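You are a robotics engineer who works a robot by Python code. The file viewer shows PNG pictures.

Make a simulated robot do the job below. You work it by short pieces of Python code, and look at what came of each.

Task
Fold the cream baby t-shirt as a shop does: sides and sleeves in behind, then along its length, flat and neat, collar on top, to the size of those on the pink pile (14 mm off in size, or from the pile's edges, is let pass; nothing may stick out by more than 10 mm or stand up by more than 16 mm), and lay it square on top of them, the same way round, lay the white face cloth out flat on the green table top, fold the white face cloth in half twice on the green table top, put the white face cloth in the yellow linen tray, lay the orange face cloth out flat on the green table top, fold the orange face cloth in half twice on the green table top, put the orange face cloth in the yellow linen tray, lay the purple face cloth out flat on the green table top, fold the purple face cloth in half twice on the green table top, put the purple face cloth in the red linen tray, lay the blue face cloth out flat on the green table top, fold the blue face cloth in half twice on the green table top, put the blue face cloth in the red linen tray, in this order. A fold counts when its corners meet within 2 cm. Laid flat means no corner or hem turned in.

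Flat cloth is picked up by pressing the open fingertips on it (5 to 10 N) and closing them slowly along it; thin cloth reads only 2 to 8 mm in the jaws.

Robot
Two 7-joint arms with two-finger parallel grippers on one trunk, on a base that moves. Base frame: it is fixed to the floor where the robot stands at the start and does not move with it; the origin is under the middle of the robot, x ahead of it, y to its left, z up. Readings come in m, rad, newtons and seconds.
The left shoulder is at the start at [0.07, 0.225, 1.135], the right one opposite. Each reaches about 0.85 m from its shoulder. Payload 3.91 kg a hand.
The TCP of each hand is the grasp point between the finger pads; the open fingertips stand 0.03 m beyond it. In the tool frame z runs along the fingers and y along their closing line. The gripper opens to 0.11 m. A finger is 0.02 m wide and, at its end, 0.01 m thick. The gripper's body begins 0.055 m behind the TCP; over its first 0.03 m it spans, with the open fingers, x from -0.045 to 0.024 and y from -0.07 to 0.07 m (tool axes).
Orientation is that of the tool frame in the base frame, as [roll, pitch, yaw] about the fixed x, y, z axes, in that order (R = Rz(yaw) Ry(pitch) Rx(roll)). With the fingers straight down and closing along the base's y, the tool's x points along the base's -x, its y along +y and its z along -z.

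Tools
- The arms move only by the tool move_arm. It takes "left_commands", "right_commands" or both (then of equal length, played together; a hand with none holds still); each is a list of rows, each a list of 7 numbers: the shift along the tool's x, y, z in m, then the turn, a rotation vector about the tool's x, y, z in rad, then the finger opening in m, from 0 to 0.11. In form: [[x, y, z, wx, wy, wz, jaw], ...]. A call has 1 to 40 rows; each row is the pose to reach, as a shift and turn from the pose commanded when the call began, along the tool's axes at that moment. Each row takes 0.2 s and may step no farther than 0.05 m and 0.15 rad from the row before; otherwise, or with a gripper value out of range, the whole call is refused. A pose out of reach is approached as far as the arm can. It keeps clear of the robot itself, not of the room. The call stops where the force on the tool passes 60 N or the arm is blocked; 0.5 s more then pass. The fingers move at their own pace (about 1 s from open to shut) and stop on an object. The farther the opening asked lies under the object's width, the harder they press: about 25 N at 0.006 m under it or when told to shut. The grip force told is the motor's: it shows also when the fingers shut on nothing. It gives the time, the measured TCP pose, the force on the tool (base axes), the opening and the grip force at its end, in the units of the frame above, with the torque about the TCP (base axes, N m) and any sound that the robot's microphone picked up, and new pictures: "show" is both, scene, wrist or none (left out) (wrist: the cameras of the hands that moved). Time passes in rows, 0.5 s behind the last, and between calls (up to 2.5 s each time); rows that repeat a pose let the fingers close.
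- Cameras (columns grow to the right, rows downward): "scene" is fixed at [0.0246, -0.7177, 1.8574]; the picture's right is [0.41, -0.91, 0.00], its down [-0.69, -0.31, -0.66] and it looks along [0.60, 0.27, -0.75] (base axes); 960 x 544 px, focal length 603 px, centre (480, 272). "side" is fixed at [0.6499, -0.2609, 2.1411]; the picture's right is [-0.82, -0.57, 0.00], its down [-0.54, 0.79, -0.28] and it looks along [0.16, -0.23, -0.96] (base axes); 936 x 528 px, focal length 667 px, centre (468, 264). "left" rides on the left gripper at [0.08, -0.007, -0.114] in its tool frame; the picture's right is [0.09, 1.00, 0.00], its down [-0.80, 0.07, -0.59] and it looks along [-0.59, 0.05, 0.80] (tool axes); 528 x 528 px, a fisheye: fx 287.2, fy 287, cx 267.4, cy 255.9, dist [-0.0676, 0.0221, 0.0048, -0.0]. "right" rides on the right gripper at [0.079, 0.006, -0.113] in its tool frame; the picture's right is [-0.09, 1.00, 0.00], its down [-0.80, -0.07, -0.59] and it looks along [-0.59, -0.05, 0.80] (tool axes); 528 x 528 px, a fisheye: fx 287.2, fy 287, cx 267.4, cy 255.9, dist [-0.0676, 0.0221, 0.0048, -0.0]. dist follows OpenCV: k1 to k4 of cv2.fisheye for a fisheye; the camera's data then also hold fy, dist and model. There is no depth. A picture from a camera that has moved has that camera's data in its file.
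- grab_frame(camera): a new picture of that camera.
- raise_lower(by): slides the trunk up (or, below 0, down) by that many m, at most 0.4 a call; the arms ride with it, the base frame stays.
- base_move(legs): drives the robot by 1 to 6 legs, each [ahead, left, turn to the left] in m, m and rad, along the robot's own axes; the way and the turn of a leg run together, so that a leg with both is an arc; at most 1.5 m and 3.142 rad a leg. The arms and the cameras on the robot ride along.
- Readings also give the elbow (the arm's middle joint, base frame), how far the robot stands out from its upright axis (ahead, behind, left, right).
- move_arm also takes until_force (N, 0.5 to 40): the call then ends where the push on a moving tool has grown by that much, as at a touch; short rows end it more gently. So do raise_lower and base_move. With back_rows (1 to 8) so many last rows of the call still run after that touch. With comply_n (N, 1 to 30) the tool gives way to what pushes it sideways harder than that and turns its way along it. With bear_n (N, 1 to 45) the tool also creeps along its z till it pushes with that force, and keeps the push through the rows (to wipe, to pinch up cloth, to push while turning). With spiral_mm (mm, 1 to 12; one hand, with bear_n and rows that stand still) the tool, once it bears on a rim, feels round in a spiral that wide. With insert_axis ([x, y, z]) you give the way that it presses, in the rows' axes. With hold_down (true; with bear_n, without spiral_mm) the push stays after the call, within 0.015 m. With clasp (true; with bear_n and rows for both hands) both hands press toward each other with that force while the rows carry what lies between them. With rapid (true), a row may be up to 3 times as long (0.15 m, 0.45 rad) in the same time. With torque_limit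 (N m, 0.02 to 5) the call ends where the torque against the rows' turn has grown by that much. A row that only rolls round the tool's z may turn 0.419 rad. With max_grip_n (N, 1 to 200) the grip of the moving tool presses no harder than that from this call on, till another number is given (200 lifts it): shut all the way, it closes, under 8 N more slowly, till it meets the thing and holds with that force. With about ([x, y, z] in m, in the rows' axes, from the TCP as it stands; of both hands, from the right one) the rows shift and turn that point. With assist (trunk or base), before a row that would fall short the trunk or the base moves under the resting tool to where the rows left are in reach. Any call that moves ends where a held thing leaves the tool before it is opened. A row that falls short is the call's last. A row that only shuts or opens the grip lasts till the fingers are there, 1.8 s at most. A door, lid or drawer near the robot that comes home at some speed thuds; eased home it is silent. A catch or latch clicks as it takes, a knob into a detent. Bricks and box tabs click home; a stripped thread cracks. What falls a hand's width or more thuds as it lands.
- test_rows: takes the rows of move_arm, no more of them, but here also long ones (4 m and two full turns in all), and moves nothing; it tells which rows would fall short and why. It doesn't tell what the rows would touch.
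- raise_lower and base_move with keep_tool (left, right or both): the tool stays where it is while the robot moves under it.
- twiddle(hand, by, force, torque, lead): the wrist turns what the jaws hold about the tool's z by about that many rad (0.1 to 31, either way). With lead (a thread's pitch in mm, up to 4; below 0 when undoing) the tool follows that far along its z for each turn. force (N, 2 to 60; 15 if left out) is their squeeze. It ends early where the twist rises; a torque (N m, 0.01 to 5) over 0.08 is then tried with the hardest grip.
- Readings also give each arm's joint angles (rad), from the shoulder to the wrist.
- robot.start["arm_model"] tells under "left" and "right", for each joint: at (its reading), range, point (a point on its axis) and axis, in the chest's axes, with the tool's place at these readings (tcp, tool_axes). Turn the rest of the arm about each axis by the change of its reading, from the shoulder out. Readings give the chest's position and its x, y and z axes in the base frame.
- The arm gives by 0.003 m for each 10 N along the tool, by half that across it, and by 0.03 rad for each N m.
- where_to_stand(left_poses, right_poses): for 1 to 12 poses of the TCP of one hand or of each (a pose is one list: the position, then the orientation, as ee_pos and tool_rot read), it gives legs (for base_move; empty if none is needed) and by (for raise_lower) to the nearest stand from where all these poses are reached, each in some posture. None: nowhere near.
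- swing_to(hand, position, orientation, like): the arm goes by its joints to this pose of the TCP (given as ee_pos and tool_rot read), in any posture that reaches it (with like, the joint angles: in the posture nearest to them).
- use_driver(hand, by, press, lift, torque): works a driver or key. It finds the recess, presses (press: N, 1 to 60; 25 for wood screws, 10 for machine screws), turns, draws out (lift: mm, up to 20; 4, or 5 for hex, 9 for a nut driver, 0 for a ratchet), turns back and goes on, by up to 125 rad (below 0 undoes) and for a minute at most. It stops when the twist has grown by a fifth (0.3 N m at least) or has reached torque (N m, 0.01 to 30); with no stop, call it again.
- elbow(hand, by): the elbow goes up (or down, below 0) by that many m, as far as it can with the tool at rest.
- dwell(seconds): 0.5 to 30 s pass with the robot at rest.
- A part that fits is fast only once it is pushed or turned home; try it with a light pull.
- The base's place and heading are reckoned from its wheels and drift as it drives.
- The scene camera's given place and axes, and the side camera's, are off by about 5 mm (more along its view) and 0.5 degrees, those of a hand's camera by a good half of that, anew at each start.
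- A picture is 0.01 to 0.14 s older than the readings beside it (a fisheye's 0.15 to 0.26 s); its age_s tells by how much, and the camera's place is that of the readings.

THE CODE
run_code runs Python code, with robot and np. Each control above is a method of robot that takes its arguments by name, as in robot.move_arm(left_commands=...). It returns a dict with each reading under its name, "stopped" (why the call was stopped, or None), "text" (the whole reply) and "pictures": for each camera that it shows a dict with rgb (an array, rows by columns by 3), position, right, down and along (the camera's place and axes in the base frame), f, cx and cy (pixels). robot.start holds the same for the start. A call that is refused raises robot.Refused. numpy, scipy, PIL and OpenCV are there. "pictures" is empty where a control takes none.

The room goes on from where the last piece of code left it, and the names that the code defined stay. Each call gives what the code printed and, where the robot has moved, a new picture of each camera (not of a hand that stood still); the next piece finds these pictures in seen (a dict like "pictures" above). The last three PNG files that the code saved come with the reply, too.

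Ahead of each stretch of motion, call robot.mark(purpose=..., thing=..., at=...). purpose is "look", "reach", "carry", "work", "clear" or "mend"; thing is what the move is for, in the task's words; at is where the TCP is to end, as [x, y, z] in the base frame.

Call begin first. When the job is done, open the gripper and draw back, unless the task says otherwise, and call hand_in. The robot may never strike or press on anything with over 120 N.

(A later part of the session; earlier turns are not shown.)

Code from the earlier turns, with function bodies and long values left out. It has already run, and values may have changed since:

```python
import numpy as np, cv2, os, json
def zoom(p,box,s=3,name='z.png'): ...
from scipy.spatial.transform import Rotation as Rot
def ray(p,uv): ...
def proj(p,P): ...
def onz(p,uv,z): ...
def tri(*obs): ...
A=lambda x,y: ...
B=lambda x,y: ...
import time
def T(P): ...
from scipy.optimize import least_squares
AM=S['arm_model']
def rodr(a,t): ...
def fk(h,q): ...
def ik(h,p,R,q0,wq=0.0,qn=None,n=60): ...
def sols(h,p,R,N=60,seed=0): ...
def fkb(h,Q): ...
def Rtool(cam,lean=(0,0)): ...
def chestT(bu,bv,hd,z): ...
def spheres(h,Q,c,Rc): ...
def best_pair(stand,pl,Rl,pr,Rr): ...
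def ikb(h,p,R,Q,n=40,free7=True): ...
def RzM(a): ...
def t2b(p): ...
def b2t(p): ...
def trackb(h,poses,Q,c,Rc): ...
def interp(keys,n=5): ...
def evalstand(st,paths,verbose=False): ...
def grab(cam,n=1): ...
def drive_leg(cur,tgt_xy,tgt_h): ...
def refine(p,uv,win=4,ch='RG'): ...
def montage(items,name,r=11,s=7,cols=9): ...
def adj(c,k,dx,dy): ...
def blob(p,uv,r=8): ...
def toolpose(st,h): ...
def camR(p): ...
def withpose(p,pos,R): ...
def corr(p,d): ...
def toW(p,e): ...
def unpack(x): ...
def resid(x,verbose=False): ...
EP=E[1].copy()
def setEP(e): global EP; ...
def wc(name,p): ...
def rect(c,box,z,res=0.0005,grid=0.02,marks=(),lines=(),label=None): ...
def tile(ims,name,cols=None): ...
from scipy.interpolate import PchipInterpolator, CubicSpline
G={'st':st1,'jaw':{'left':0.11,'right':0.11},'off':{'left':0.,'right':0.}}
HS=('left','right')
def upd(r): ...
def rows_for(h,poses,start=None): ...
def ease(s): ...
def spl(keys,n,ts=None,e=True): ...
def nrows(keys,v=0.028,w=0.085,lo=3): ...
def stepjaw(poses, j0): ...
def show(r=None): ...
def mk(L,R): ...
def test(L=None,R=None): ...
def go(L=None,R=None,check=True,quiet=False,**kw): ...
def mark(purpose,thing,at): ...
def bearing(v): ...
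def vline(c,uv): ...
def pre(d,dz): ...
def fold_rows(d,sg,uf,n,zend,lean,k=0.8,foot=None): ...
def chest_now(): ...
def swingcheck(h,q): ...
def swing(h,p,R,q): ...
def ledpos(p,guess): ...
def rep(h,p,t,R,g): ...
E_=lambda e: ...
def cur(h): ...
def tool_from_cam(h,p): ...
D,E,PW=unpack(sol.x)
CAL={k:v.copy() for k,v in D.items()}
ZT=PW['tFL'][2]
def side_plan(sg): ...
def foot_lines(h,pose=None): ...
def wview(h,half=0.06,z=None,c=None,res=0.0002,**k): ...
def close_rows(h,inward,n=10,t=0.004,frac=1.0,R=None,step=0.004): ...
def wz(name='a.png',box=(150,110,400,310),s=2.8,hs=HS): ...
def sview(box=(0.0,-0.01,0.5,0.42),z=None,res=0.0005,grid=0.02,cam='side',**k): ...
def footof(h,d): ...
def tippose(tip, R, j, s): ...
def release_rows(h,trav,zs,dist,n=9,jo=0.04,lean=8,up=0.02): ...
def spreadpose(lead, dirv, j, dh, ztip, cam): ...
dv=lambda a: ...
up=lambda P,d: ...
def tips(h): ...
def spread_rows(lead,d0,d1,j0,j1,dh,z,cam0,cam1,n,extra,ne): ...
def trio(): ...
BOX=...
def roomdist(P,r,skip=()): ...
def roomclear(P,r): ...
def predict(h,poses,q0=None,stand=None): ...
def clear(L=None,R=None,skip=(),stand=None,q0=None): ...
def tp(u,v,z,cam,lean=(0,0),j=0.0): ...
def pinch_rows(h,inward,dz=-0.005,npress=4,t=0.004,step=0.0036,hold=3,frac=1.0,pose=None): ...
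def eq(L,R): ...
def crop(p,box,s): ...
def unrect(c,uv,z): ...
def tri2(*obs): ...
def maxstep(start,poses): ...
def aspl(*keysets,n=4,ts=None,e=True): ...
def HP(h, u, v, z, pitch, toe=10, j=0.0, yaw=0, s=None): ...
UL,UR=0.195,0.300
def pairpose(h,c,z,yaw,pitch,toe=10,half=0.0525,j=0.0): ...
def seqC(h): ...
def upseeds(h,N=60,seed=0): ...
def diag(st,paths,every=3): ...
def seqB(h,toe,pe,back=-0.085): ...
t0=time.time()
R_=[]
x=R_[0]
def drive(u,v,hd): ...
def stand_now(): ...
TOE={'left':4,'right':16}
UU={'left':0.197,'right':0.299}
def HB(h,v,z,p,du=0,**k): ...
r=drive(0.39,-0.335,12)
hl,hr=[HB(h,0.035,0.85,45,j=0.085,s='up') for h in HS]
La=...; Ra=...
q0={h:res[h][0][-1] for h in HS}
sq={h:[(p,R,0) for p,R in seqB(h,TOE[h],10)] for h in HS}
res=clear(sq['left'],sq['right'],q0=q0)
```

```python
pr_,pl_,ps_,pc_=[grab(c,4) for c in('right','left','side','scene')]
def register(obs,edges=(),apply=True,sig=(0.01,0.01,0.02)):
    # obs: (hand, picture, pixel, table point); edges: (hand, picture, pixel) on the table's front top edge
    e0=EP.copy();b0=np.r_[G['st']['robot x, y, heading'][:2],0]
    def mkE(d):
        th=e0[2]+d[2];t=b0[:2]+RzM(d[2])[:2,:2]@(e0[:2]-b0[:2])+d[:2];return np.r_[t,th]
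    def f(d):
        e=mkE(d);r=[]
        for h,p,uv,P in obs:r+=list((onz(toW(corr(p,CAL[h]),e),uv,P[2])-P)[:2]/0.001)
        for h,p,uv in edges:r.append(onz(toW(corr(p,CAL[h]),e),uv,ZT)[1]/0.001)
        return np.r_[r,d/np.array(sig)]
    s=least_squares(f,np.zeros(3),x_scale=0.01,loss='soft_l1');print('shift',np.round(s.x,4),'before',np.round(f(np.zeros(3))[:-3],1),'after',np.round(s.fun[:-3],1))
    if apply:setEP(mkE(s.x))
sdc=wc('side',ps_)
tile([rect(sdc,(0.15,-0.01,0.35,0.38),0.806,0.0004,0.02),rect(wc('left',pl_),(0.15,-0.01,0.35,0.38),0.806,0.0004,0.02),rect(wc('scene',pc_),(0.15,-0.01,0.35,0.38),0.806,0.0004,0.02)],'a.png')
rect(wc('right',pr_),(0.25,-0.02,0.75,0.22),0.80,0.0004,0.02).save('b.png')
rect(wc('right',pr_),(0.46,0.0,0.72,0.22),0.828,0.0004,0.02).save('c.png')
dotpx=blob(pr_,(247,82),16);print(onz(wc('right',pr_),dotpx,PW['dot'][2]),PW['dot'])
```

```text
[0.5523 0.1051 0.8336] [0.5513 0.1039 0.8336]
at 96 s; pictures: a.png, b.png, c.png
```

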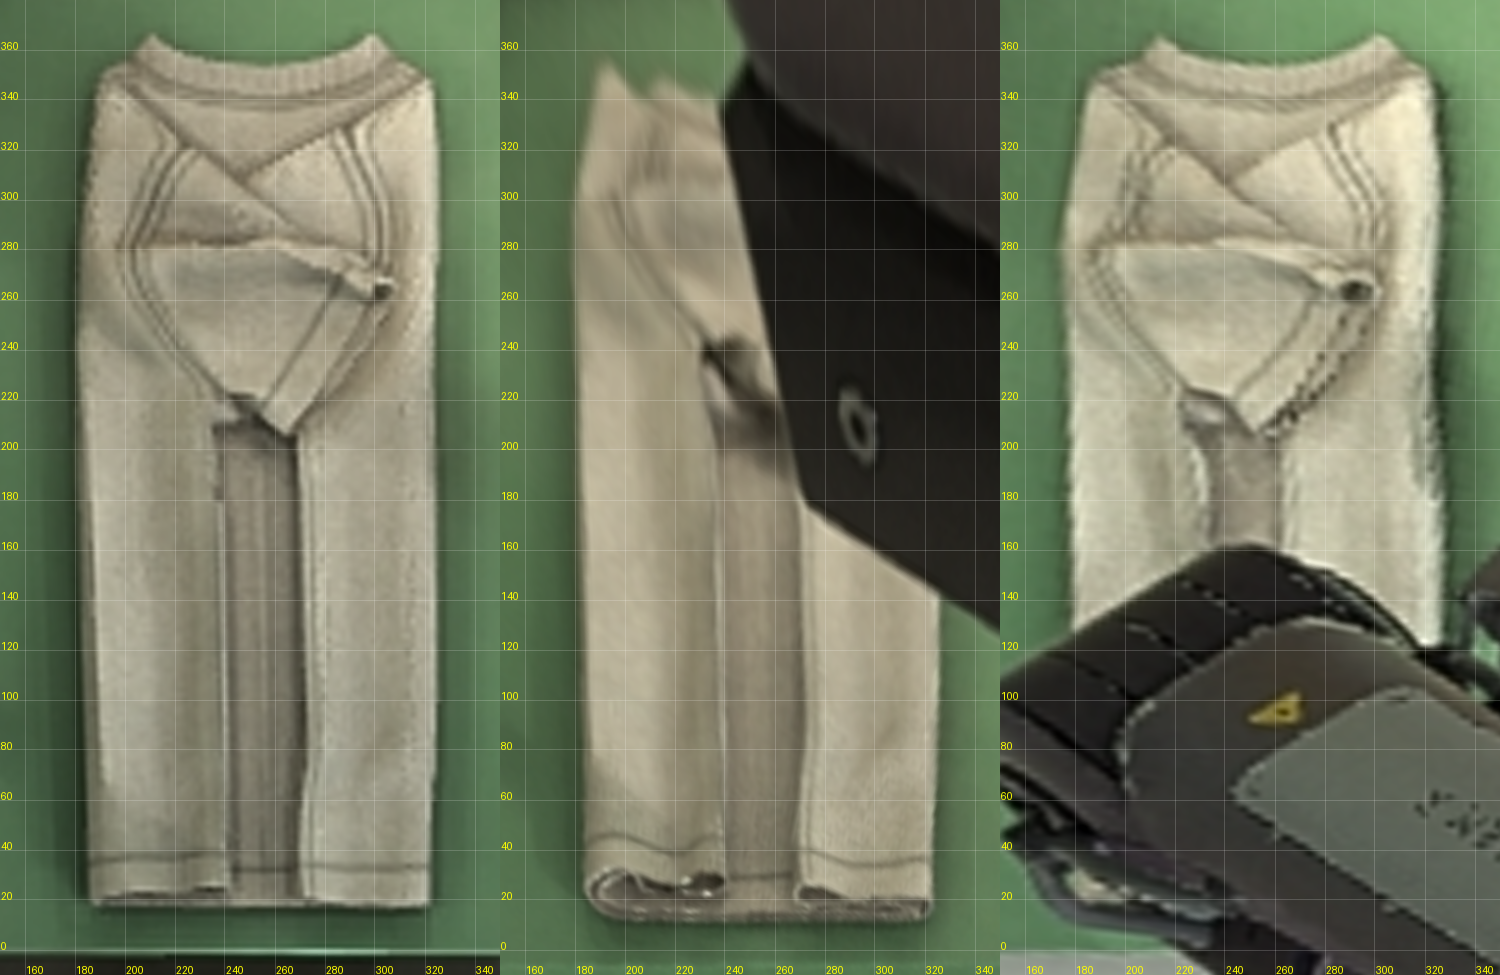

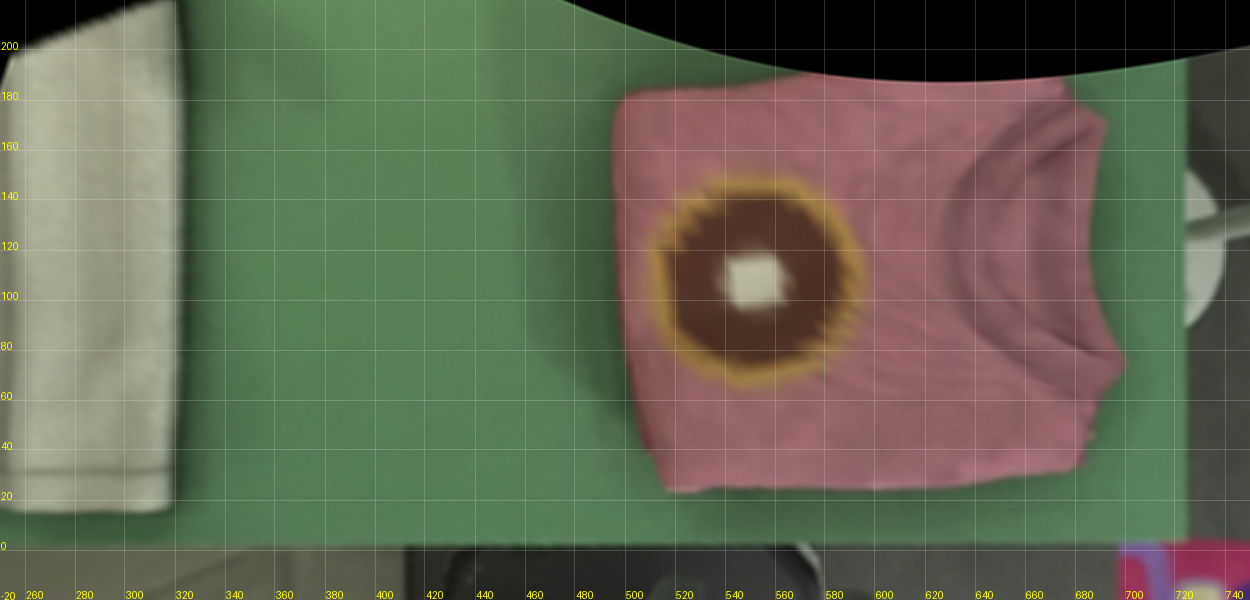

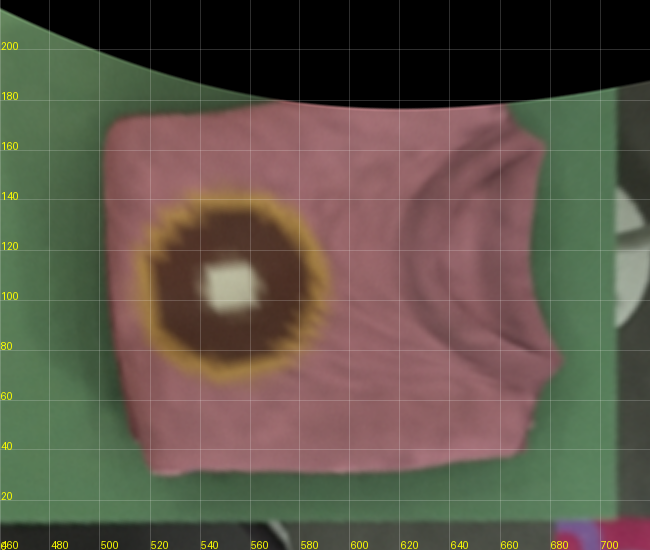

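```python
register([('right',pr_,dotpx,PW['dot'])],edges=[('right',pr_,proj(wc('right',pr_),np.array([u,0.002,0.80]))) for u in(0.45,0.68)],sig=(0.003,0.003,0.004))
def solve(h,pose,like,stand=None):
    c_,Rc_=chest_now() if stand is None else chestT(*stand)
    q,e=ik(h,Rc_.T@(pose[0]-c_),Rc_.T@pose[1],like,n=100);assert e<2e-3,e;return q
def jpath(h,qs,goalpose,n,j1=None,ts=None):
    c_,Rc_=chest_now();p0,R0,j0=cur(h);qs=np.array([G['st'][h+'_joint angles']]+list(qs),float)
    if ts is None:d=np.abs(np.diff(qs,axis=0)).max(1);ts=np.r_[0,np.cumsum(d)]/d.sum()
    s=np.r_[0,np.arange(1,n+1)/n];s=0.7*ease(s)+0.3*s
    pp,RR,_,_=fkb(h,PchipInterpolator(ts,qs)(s));pp=pp@Rc_.T+c_;RR=Rc_@RR
    d0,d1=p0-pp[0],goalpose[0]-pp[-1];r0=Rot.from_matrix(R0@RR[0].T).as_rotvec();r1=Rot.from_matrix(goalpose[1]@RR[-1].T).as_rotvec()
    return [(pp[i]+d0*(1-s[i])+d1*s[i],Rot.from_rotvec(r0*(1-s[i])+r1*s[i]).as_matrix()@RR[i],j0+(goalpose[2]-j0)*s[i]) for i in range(1,n+1)]
def ajpath(spec,n=6):
    while True:
        o={h:jpath(h,qs,g,n) for h,(qs,g) in spec.items()}
        if all(maxstep(cur(h),o[h])<=1 for h in o):return o.get('left'),o.get('right')
        n+=1
def mintip(P): return min((p+R@np.array([0,s*(j/2+.01),0.03]))[2] for p,R,j in P for s in(-1,1) if (p+R@np.array([0,s*(j/2+.01),0.03]))[1]>-0.005) if any((p+R@np.array([0,s*(j/2+.01),0.03]))[1]>-0.005 for p,R,j in P for s in(-1,1)) else 9
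UU={'left':0.204,'right':0.304}
hl,hr=[HB(h,0.040,0.835,46,j=0.085,s='up') for h in HS]
ql=solve('left',hl,[-0.66,0.15,-0.2,1.76,0.0,-0.28,-1.5]);qr=solve('right',hr,[-0.19,0.22,-1.23,1.45,0.87,-0.42,-0.97]);print(ql,qr)
La,Ra=ajpath({'left':([ql],hl),'right':([qr],hr)},10)
print(len(La),test(La,Ra),mintip(La),mintip(Ra));res=clear(La,Ra)
for a,b in zip(La[::2],Ra[::2]):print(np.round(a[0],3),np.round(b[0],3))
def seqB2(h,pe=10,back=-0.085):
    H=lambda v,z,p,**k:HB(h,v,z,p,**k);vf=back+0.148
    K=[H(0.04,0.835,46,j=0.085,s='up'),H(0.042,0.805,48,j=0.085,s='up'),H(-0.002,0.804,58,j=0.085,s='up'),H(-0.004,0.803,58),H(back,0.815,58),H(vf-0.10,0.90,48),H(vf,0.935,32),H(vf+0.10,0.89,pe+10),H(vf+0.145,0.826,pe),H(vf+0.17,0.86,pe+5),H(vf+0.02,0.815,35,j=0.1,s='up'),H(-0.002,0.81,58,j=0.08,s='up'),H(0.03,0.9,45),H(0.11,1.0,35)]
    return [(p,R,0.0) for p,R in interp([(p,R) for p,R,j in K],3)]
q0={h:res[h][0][-1] for h in HS};res=clear(seqB2('left'),seqB2('right'),q0=q0)
print(test(La+seqB2('left')[3:26:3],Ra+seqB2('right')[3:26:3]))
```

```text
shift [ 0.0001 -0.0018 -0.0001] before [1.1 1.1 1.8 1.8] after [ 0.1 -0.4  0.2  0.3]
[-0.5124  0.0914 -0.2702  1.5463  0.027  -0.2275 -1.5611] [-0.1189  0.1968 -1.1707  1.2974  0.7704 -0.385  -0.8761]
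17 every row is in reach 0.842192888521755 0.7857129738255129
  left {'wall': '-0.047@16/5', 'handle': '0.029@16/10'} err 0.000 end q [-0.01  0.63 -1.23  1.52  0.52 -0.4  -0.8 ] elb [-0.01 -0.34  1.18]
  right {} err 0.000 end q [ 0.07  0.26 -1.47  1.28  0.86 -0.55 -0.65] elb [ 0.65 -0.19  1.14]
  arms -0.034
[ 0.377 -0.083  0.927] [0.54  0.015 0.938]
[ 0.373 -0.065  0.917] [0.492 0.012 0.917]
[ 0.363 -0.042  0.903] [0.427 0.008 0.895]
[ 0.345 -0.019  0.886] [0.362 0.008 0.877]
[ 0.317 -0.003  0.869] [0.313 0.012 0.864]
[0.283 0.004 0.852] [0.289 0.016 0.852]
[0.249 0.003 0.839] [0.288 0.012 0.839]
[ 0.22  -0.005  0.83 ] [0.301 0.    0.83 ]
[ 0.202 -0.011  0.825] [ 0.312 -0.01   0.824]
  left {'wall': '-0.098@37/5', 'handle': '0.019@31/9'} err 0.000 end q [ 0.2   0.68 -0.74  1.99 -0.55 -1.02 -0.27] elb [-0.03 -0.29  1.19]
  right {} err 0.000 end q [ 0.02  0.32 -0.89  1.94  0.48 -1.13 -0.98] elb [ 0.67 -0.19  1.14]
  arms 0.048
every row is in reach
at 96 s; pictures: scene, side
```

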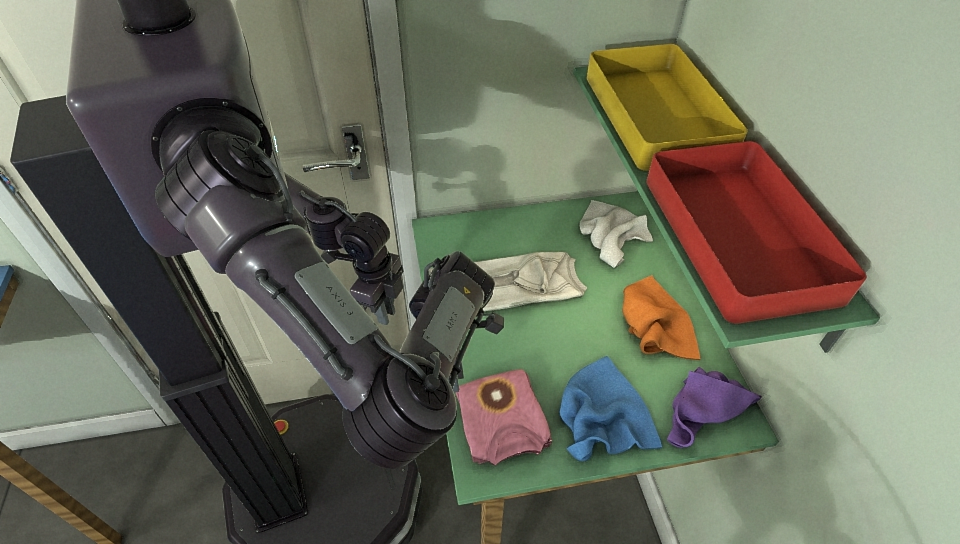

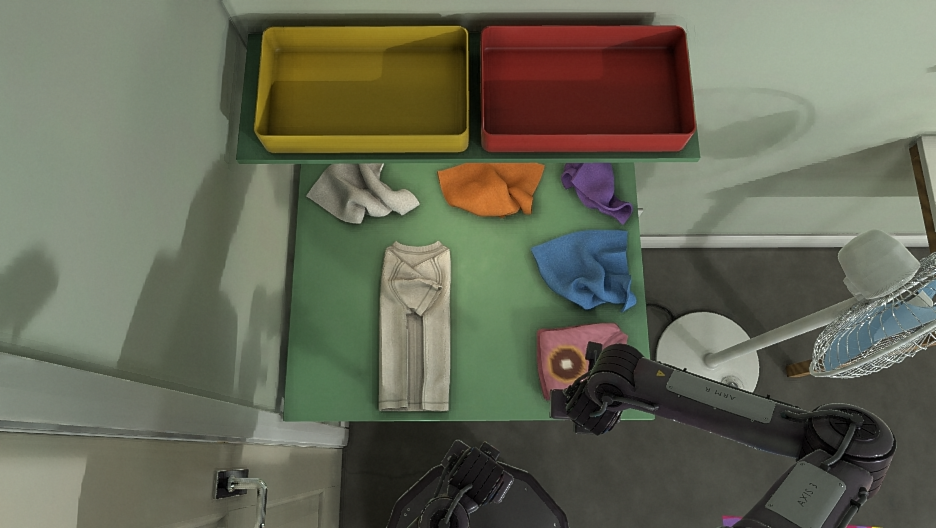

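```python
hl0=HB('left',0.035,0.865,44,j=0.085,s='up')
for like in([-0.66,0.15,-0.2,1.76,0.0,-0.28,-1.5],[-0.6,-0.1,0.0,1.76,-0.2,-0.28,-1.6]):
    ql=solve('left',hl0,like);print(np.round(ql,2),swingcheck('left',ql))
    res=clear(seqB2('left'),seqB2('right'),q0={'left':ql,'right':qr})
hr0=HB('right',0.035,0.865,44,j=0.085,s='up')
Ra=aspl([cur('right'),(np.array([0.43,-0.02,0.91]),Rtool(35,(12,-25)),0.05),hr0],n=10);res=clear(None,Ra);print(mintip(Ra),test(None,Ra))
qr=solve('right',hr0,[-0.19,0.22,-1.23,1.45,0.87,-0.42,-0.97]);print(np.round(qr,2),swingcheck('right',qr))
```

```text
[-0.58  0.11 -0.27  1.7   0.03 -0.35 -1.56] room 0.068 other 0.075 tipz 0.794 uv range [ 0.2  -0.12] [0.43 0.06]
  left {'handle': '0.041@16/22'} err 0.000 end q [-0.28 -0.02 -0.29  2.01  0.13 -1.14 -1.69] elb [ 0.18 -0.37  1.14]
  right {} err 0.000 end q [-0.12  0.14 -0.77  1.93  0.63 -1.07 -1.34] elb [ 0.63 -0.24  1.13]
  arms 0.048
[-0.61 -0.1  -0.09  1.7  -0.1  -0.36 -1.76] room 0.068 other 0.070 tipz 0.794 uv range [ 0.2  -0.12] [0.43 0.08]
  left {'handle': '0.041@16/22'} err 0.000 end q [-0.31 -0.2  -0.25  2.01  0.31 -1.12 -2.02] elb [ 0.23 -0.37  1.14]
  right {} err 0.000 end q [-0.12  0.14 -0.77  1.93  0.63 -1.07 -1.34] elb [ 0.63 -0.24  1.13]
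  arms 0.048
  right {} err 0.000 end q [ 0.35  0.34 -1.85  1.44  0.92 -0.85 -0.41] elb [ 0.65 -0.11  1.16]
  arms -0.069
0.87194658370459 right hand would fall short: row 10, 11, 12, 13, 14, 15, 16 (row 10: the arm would meet the other arm; short by 0.012 m and 0.07 rad; the last pose is in reach with the trunk moved by -0.55 m; with assist the robot looks for a place from which the rows are in reach)
[-0.15  0.25 -1.17  1.47  0.79 -0.49 -0.94] room 0.110 other -0.080 tipz 0.794 uv range [ 0.25 -0.04] [0.62 0.06]
at 96 s; pictures: scene, side
```

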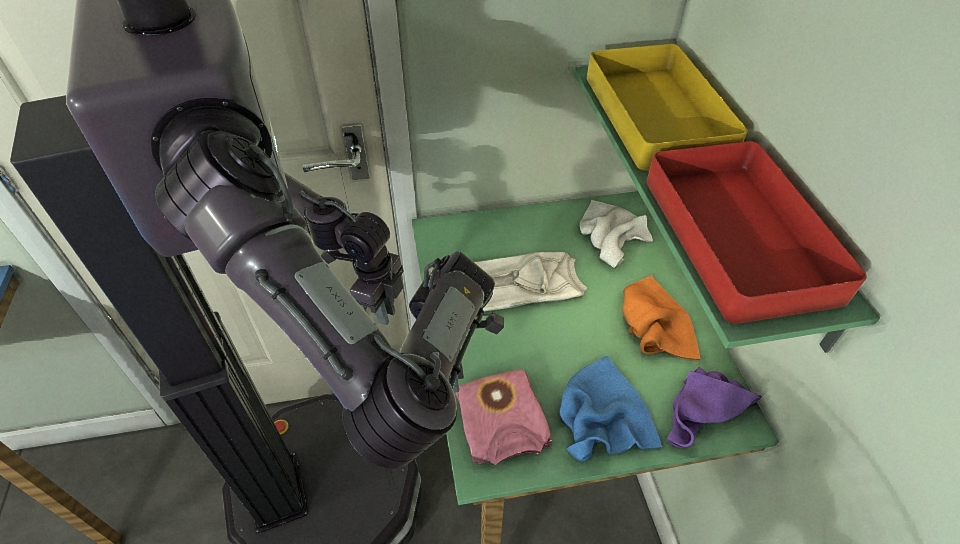

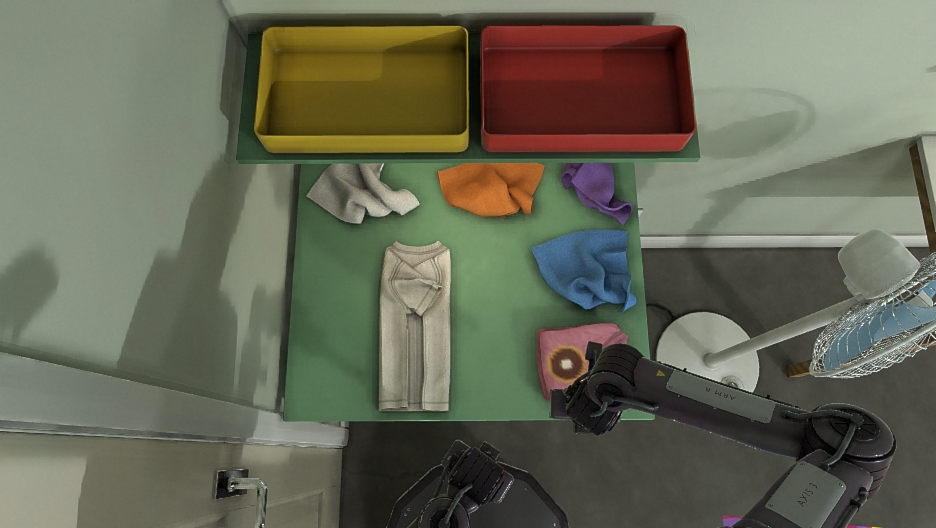

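```python
ql=solve('left',hl0,[-0.62,0.05,-0.15,1.76,-0.05,-0.28,-1.6]);print(ql)
mark('reach','cream baby t-shirt',hl[0])
r=swing('left',hl0[0],hl0[1],ql)
hl,hr=[HB(h,0.041,0.827,48,j=0.088,s='up') for h in HS]
Ra=aspl([cur('right'),(np.array([0.43,-0.025,0.905]),Rtool(35,(12,-25)),0.05),hr0,hr],n=10)
La=spl([cur('left'),hl0,hl],len(Ra),ts=[0,0.6,1])
res=clear(La,Ra);print(mintip(La),mintip(Ra),test(La,Ra))
lo=lambda P,h:np.round([(p+R@np.array([0,(-1 if h=='left' else 1)*(j/2+.01),0.03]))[1:] for p,R,j in P[-7:]],3).tolist()
print(lo(La,'left'),lo(Ra,'right'))
```

```text
[-0.5952  0.0251 -0.1967  1.7003 -0.0211 -0.3508 -1.6426]
L tcp [ 0.2018 -0.0167  0.8567] cam 177 lean [ -3.9 -43.9] jaw 0.0158 gf 0.0 F [-1.1 -0.8 -4. ] q [-0.59  0.03 -0.2   1.7  -0.02 -0.35 -1.64] elb [ 0.18 -0.47  1.17]
R tcp [0.5534 0.0153 0.9447] cam 87 lean [-2.8 -4.4] jaw 0.0277 gf 0.1 F [ 2.3  2.3 -0.1] q [ 0.7   1.03 -1.4   2.   -1.16 -0.71 -0.53] elb [ 0.81 -0.07  1.3 ]
  left {} err 0.000 end q [-0.5   0.02 -0.19  1.48 -0.03 -0.15 -1.64] elb [ 0.18 -0.44  1.16]
  right {} err 0.000 end q [ 0.32  0.24 -1.87  1.18  0.92 -0.74 -0.32] elb [ 0.63 -0.13  1.15]
  arms 0.048
0.8344314482547739 0.8344314482547739 every row is in reach
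[[-0.032, 0.788], [-0.03, 0.781], [-0.029, 0.774], [-0.027, 0.767], [-0.026, 0.761], [-0.025, 0.757], [-0.025, 0.754]] [[-0.039, 0.835], [-0.038, 0.823], [-0.036, 0.811], [-0.033, 0.799], [-0.03, 0.783], [-0.027, 0.766], [-0.025, 0.754]]
at 98 s; pictures: scene, left, side
```

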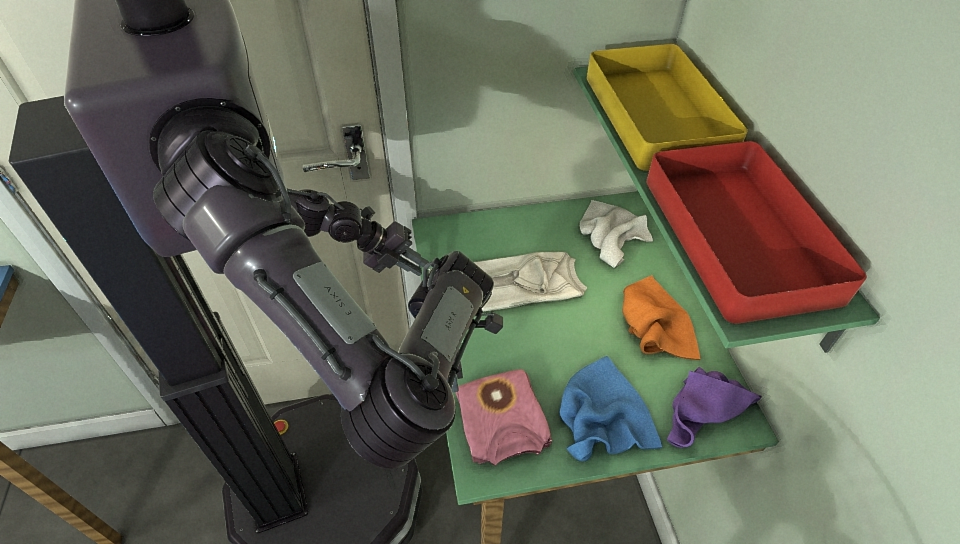

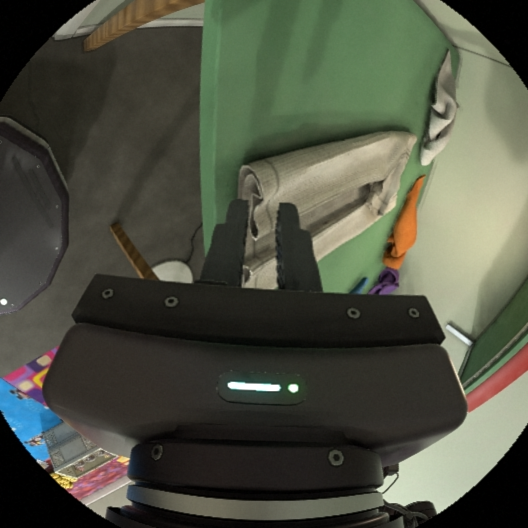

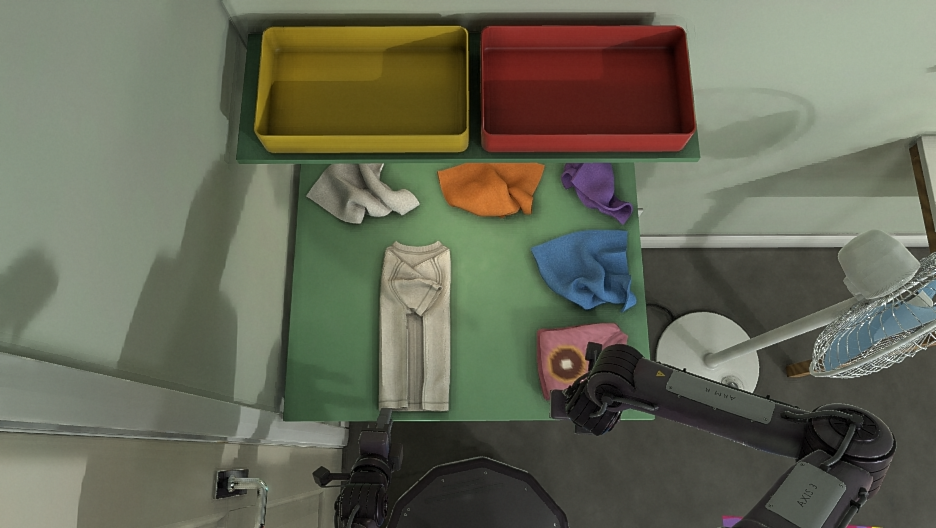

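```python
mark('reach','cream baby t-shirt',hr[0])
r=go(La,Ra)
res=clear(seqB2('left'),seqB2('right'))
for k in range(0,40,3):print(np.round(res['left'][0][k],2),np.round(res['right'][0][k],2))
print(test(seqB2('left')[3:40:3],seqB2('right')[3:40:3]))
```

```text
> left joints allow a turn about the tool's z of: [2.967, -0.524]
  > right joints allow a turn about the tool's z of: [4.189, -3.665]
L tcp [ 0.2014 -0.0106  0.8149] cam 177 lean [ -3.9 -47.7] jaw 0.0883 gf 0.1 F [-2.4 -1.5 -3.9] q [-0.51  0.03 -0.21  1.49 -0.02 -0.15 -1.63] elb [ 0.17 -0.44  1.16]
R tcp [ 0.3128 -0.0088  0.8136] cam 12 lean [ 16.2 -45.6] jaw 0.0878 gf 0.1 F [ 0.9  3.2 -2.5] q [ 0.32  0.24 -1.87  1.19  0.93 -0.73 -0.33] elb [ 0.63 -0.13  1.15]
  left {'handle': '0.041@16/22'} err 0.000 end q [-0.28 -0.1  -0.28  2.    0.22 -1.13 -1.83] elb [ 0.2  -0.37  1.14]
  right {} err 0.000 end q [ 0.2   0.49 -1.02  1.96  0.17 -1.17 -0.5 ] elb [ 0.7  -0.14  1.16]
  arms 0.048
[-0.52  0.03 -0.21  1.54 -0.02 -0.23 -1.63] [ 0.33  0.28 -1.84  1.27  0.89 -0.77 -0.34]
[-0.45  0.02 -0.21  1.38 -0.02 -0.1  -1.63] [ 0.29  0.2  -1.85  1.07  0.87 -0.68 -0.26]
[-0.51  0.04 -0.21  1.27 -0.03  0.25 -1.64] [ 0.16  0.01 -1.98  0.73  1.13 -0.61 -0.28]
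[-0.55  0.04 -0.21  1.43 -0.03  0.13 -1.64] [ 0.25  0.12 -1.98  0.99  1.18 -0.68 -0.41]
[-0.77  0.09 -0.2   1.55 -0.03  0.23 -1.64] [ 0.12  0.07 -2.04  0.98  1.38 -0.67 -0.55]
[-0.82  0.08 -0.21  1.97 -0.   -0.32 -1.65] [ 0.37  0.3  -2.    1.61  1.37 -0.93 -0.77]
[-0.41 -0.03 -0.26  1.95  0.1  -1.   -1.7 ] [ 0.38  0.57 -1.37  1.87  0.15 -1.1  -0.15]
[ 0.06 -0.13 -0.22  1.43  0.11 -1.17 -1.69] [ 0.33  0.32 -0.8   1.43 -0.54 -0.93 -0.06]
[ 0.43 -0.18 -0.14  0.81  0.08 -1.09 -1.65] [ 0.53  0.11 -0.7   0.85 -0.66 -0.74 -0.17]
[ 0.41 -0.18 -0.15  0.92  0.08 -1.09 -1.66] [ 0.53  0.16 -0.71  0.97 -0.64 -0.78 -0.15]
[-0.37 -0.08 -0.14  1.46 -0.02 -0.51 -1.71] [ 0.22  0.34 -1.43  1.32  0.46 -0.7  -0.35]
[-0.54 -0.02 -0.12  1.31 -0.12  0.22 -1.72] [ 0.09  0.05 -1.76  0.81  1.13 -0.44 -0.45]
[-0.62 -0.07 -0.16  1.89 -0.04 -0.52 -1.73] [ 0.27  0.43 -1.63  1.67  0.96 -0.86 -0.71]
[-0.28 -0.1  -0.28  2.    0.22 -1.13 -1.83] [ 0.2   0.49 -1.02  1.96  0.17 -1.17 -0.5 ]
every row is in reach
at 104 s; pictures: scene, right, left, side
```

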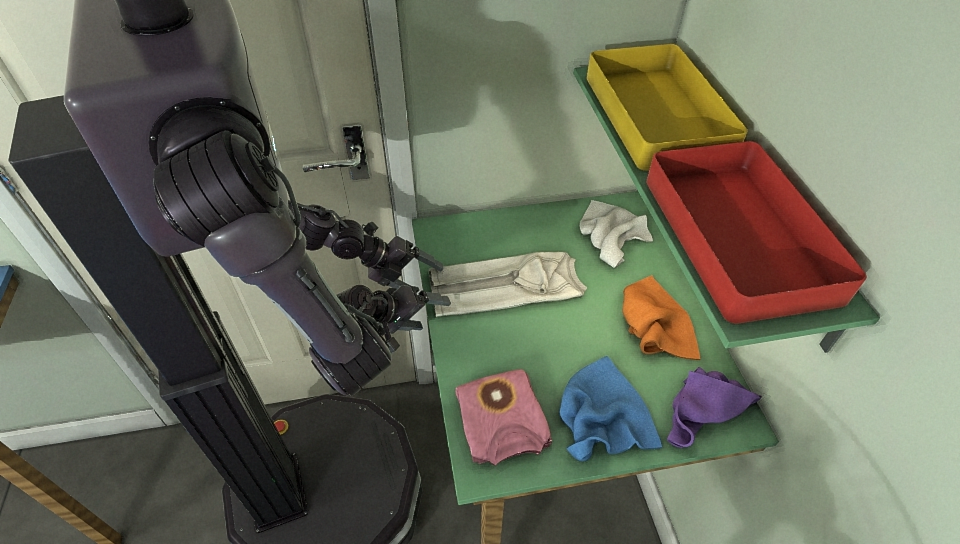

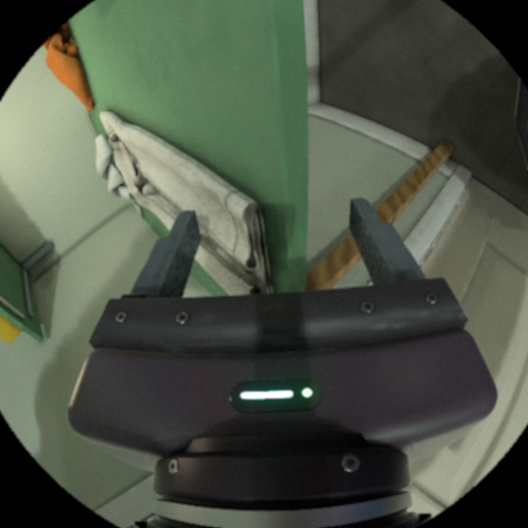

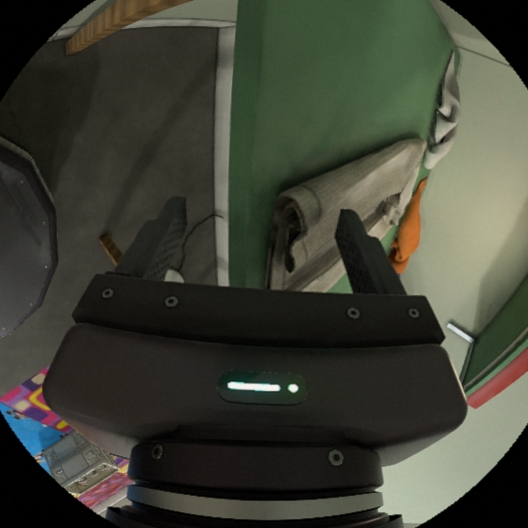

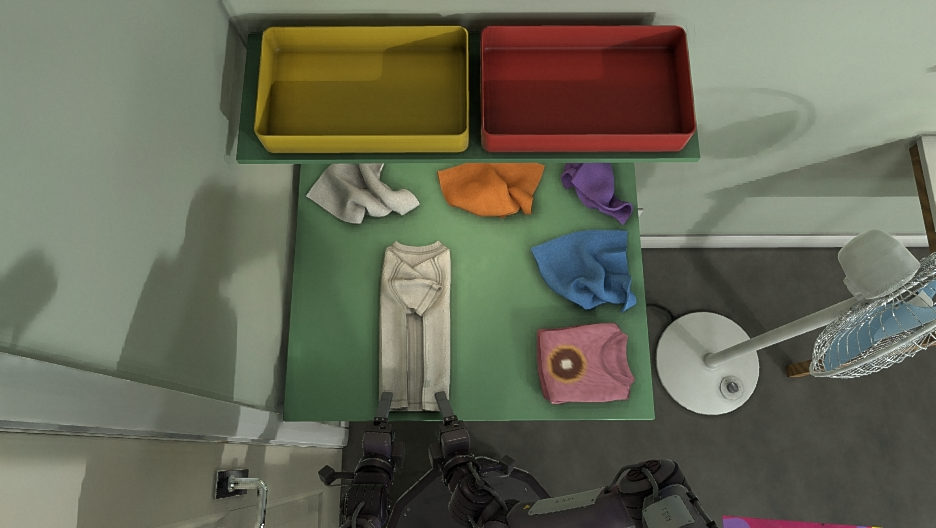

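```python
def edge_grab(h,pose,v0,zc,p0=48,p1=56,j=0.088,ndrag=7,ndown=4,t=0.006,start=None,vend=0.001):
    # pose(v,z,pitch,j): upper pad tip
    a=pose(v0,zc,p0,j);o=spl([start or cur(h),a],ndown)
    for i in range(1,ndrag+1):
        s=ease(i/ndrag);o.append(pose(v0+(vend-v0)*s,zc,p0+(p1-p0)*s,j))
    js=list(np.linspace(j,0.0,9)[1:]);prev=[j]+js
    for i in range(10):
        jh=js[min(i,7)];jc=prev[min(i,8)];s=min(1,(i+1)/6)
        p,R,_=pose(vend-0.003*s,zc+0.003*s,p1,max(jh,t));o.append((p,R,jc))
    return o+[o[-1]]*2
Lg=edge_grab('left',lambda v,z,p,j:HB('left',v,z,p,j=j,s='up'),0.041,0.8032)
Rg=edge_grab('right',lambda v,z,p,j:HB('right',v,z,p,j=j,s='up'),0.041,0.8046)
mark('work','cream baby t-shirt',Rg[-1][0])
r=go(Lg,Rg)
wz('b.png',(130,100,400,310),2.6);sview((0.1,-0.06,0.4,0.38),ZT+0.006).save('a.png')
```

```text
> left joints allow a turn about the tool's z of: [2.793, -0.698]
  > right joints allow a turn about the tool's z of: [4.363, -3.142]
L tcp [ 0.2016 -0.0285  0.8213] cam 177 lean [ -4.3 -56. ] jaw 0.0047 gf 25.2 F [-1.1 -0.8 -1.7] q [-0.56  0.04 -0.2   1.46 -0.04  0.08 -1.63] elb [ 0.17 -0.46  1.16]
R tcp [ 0.312  -0.0281  0.8211] cam 13 lean [ 16.  -53.1] jaw 0.0044 gf 25.2 F [ 0.3  0.4 -0.2] q [ 0.27  0.15 -1.98  1.04  1.16 -0.7  -0.41] elb [ 0.6  -0.15  1.14]
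at 109 s; pictures: scene, right, left, side, b.png, a.png
```

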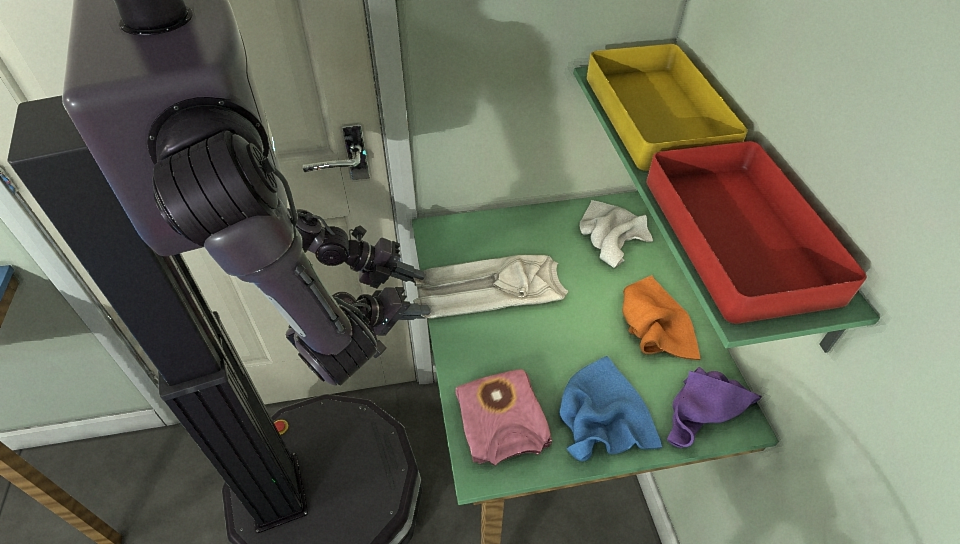

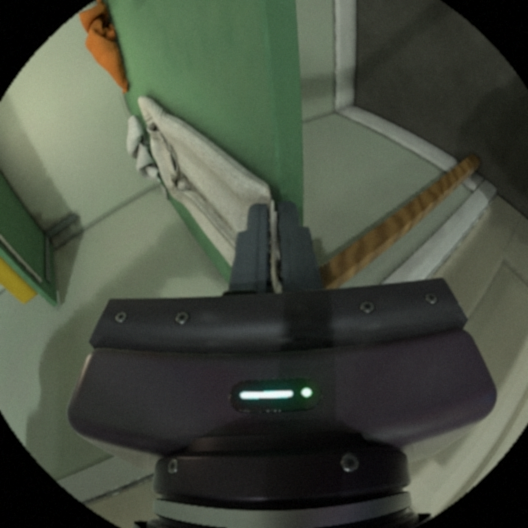

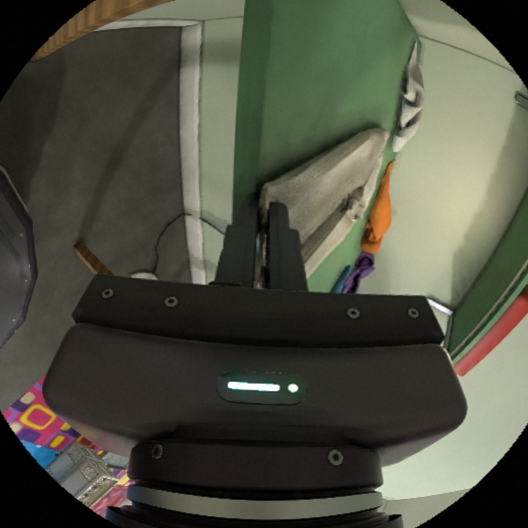

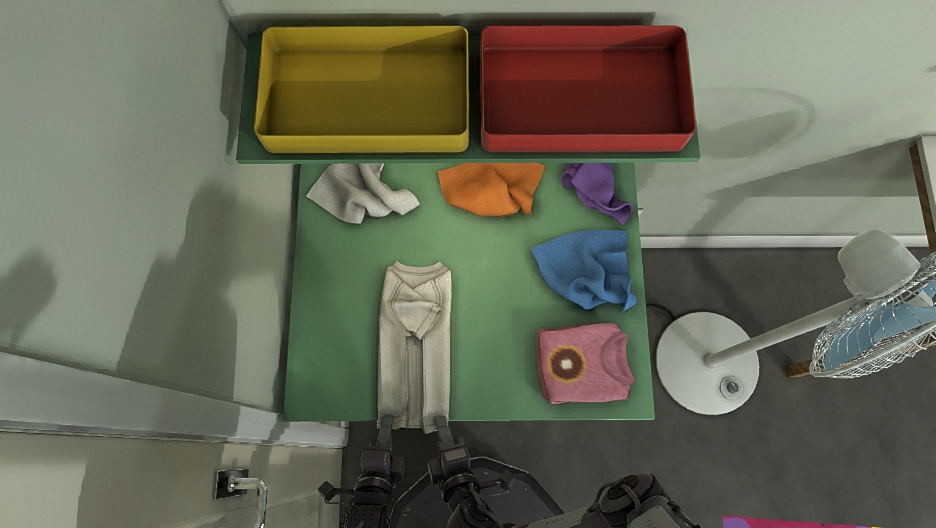

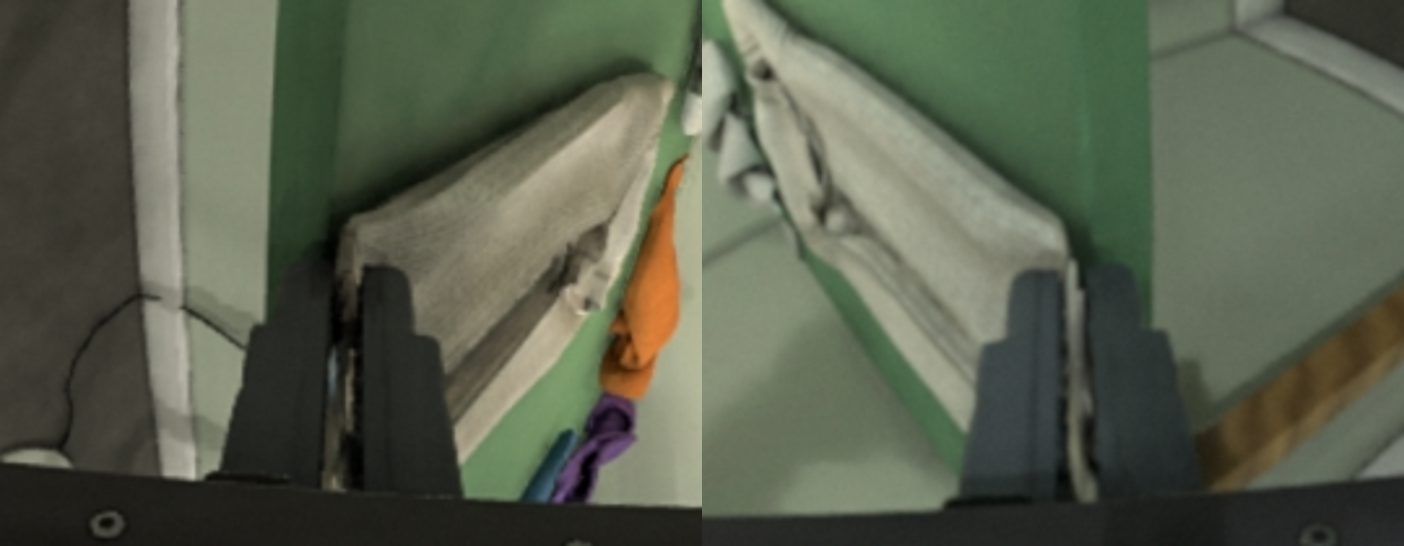

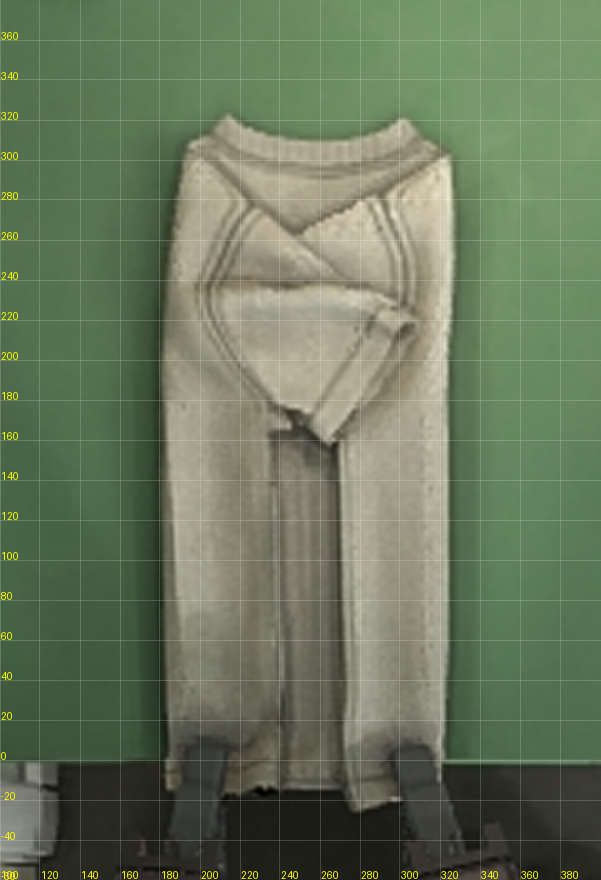

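```python
vf=0.050
def arcB(h):
    K=[cur(h),HB(h,-0.05,0.809,54),HB(h,-0.093,0.817,50),HB(h,vf-0.100,0.884,46),HB(h,vf-0.012,0.930,33),HB(h,vf+0.075,0.900,20),HB(h,vf+0.112,0.862,13)]
    return K
La,Ra=aspl(arcB('left'),arcB('right'),n=26)
res=clear(La,Ra);print(np.round(res['right'][0][:,4],2));print(test(La,Ra))
mark('work','cream baby t-shirt',HB('right',vf+0.14,0.826,10)[0])
r=go(La,Ra)
wz('b.png',(60,40,470,310),1.7);tile([rect(wc(c,grab(c,3)),(0.13,-0.01,0.38,0.28),ZT+0.008,0.0004,0.02) for c in('side','scene')],'a.png')
```

```text
left {'handle': '0.041@12/22'} err 0.000 end q [ 0.16 -0.14 -0.2   1.26  0.12 -1.22 -1.69] elb [ 0.18 -0.24  1.14]
  right {} err 0.000 end q [ 0.28  0.17 -0.59  1.27 -0.61 -0.96 -0.23] elb [ 0.61 -0.12  1.15]
  arms 0.048
[ 1.16  1.18  1.2   1.22  1.25  1.28  1.29  1.3   1.31  1.32  1.31  1.25  1.12  0.91  0.63  0.36  0.12 -0.09 -0.25 -0.37 -0.45 -0.52 -0.55 -0.58 -0.6  -0.61]
every row is in reach
  > left joints allow a turn about the tool's z of: [4.014, 0.0]
  > right joints allow a turn about the tool's z of: [1.047, -4.538]
L tcp [0.2032 0.1554 0.8893] cam 179 lean [ -3.9 -13.1] jaw 0.0046 gf 24.7 F [-0.9 -1.5 -2.8] q [ 0.14 -0.14 -0.21  1.29  0.11 -1.22 -1.67] elb [ 0.18 -0.25  1.14]
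R tcp [0.3119 0.1563 0.8898] cam 4 lean [ 16.  -12.3] jaw 0.0044 gf 25.5 F [1.4 1.  0.4] q [ 0.2   0.09 -0.48  1.31 -0.5  -1.03 -0.44] elb [ 0.59 -0.15  1.14]
at 114 s; pictures: scene, right, left, side, b.png, a.png
```

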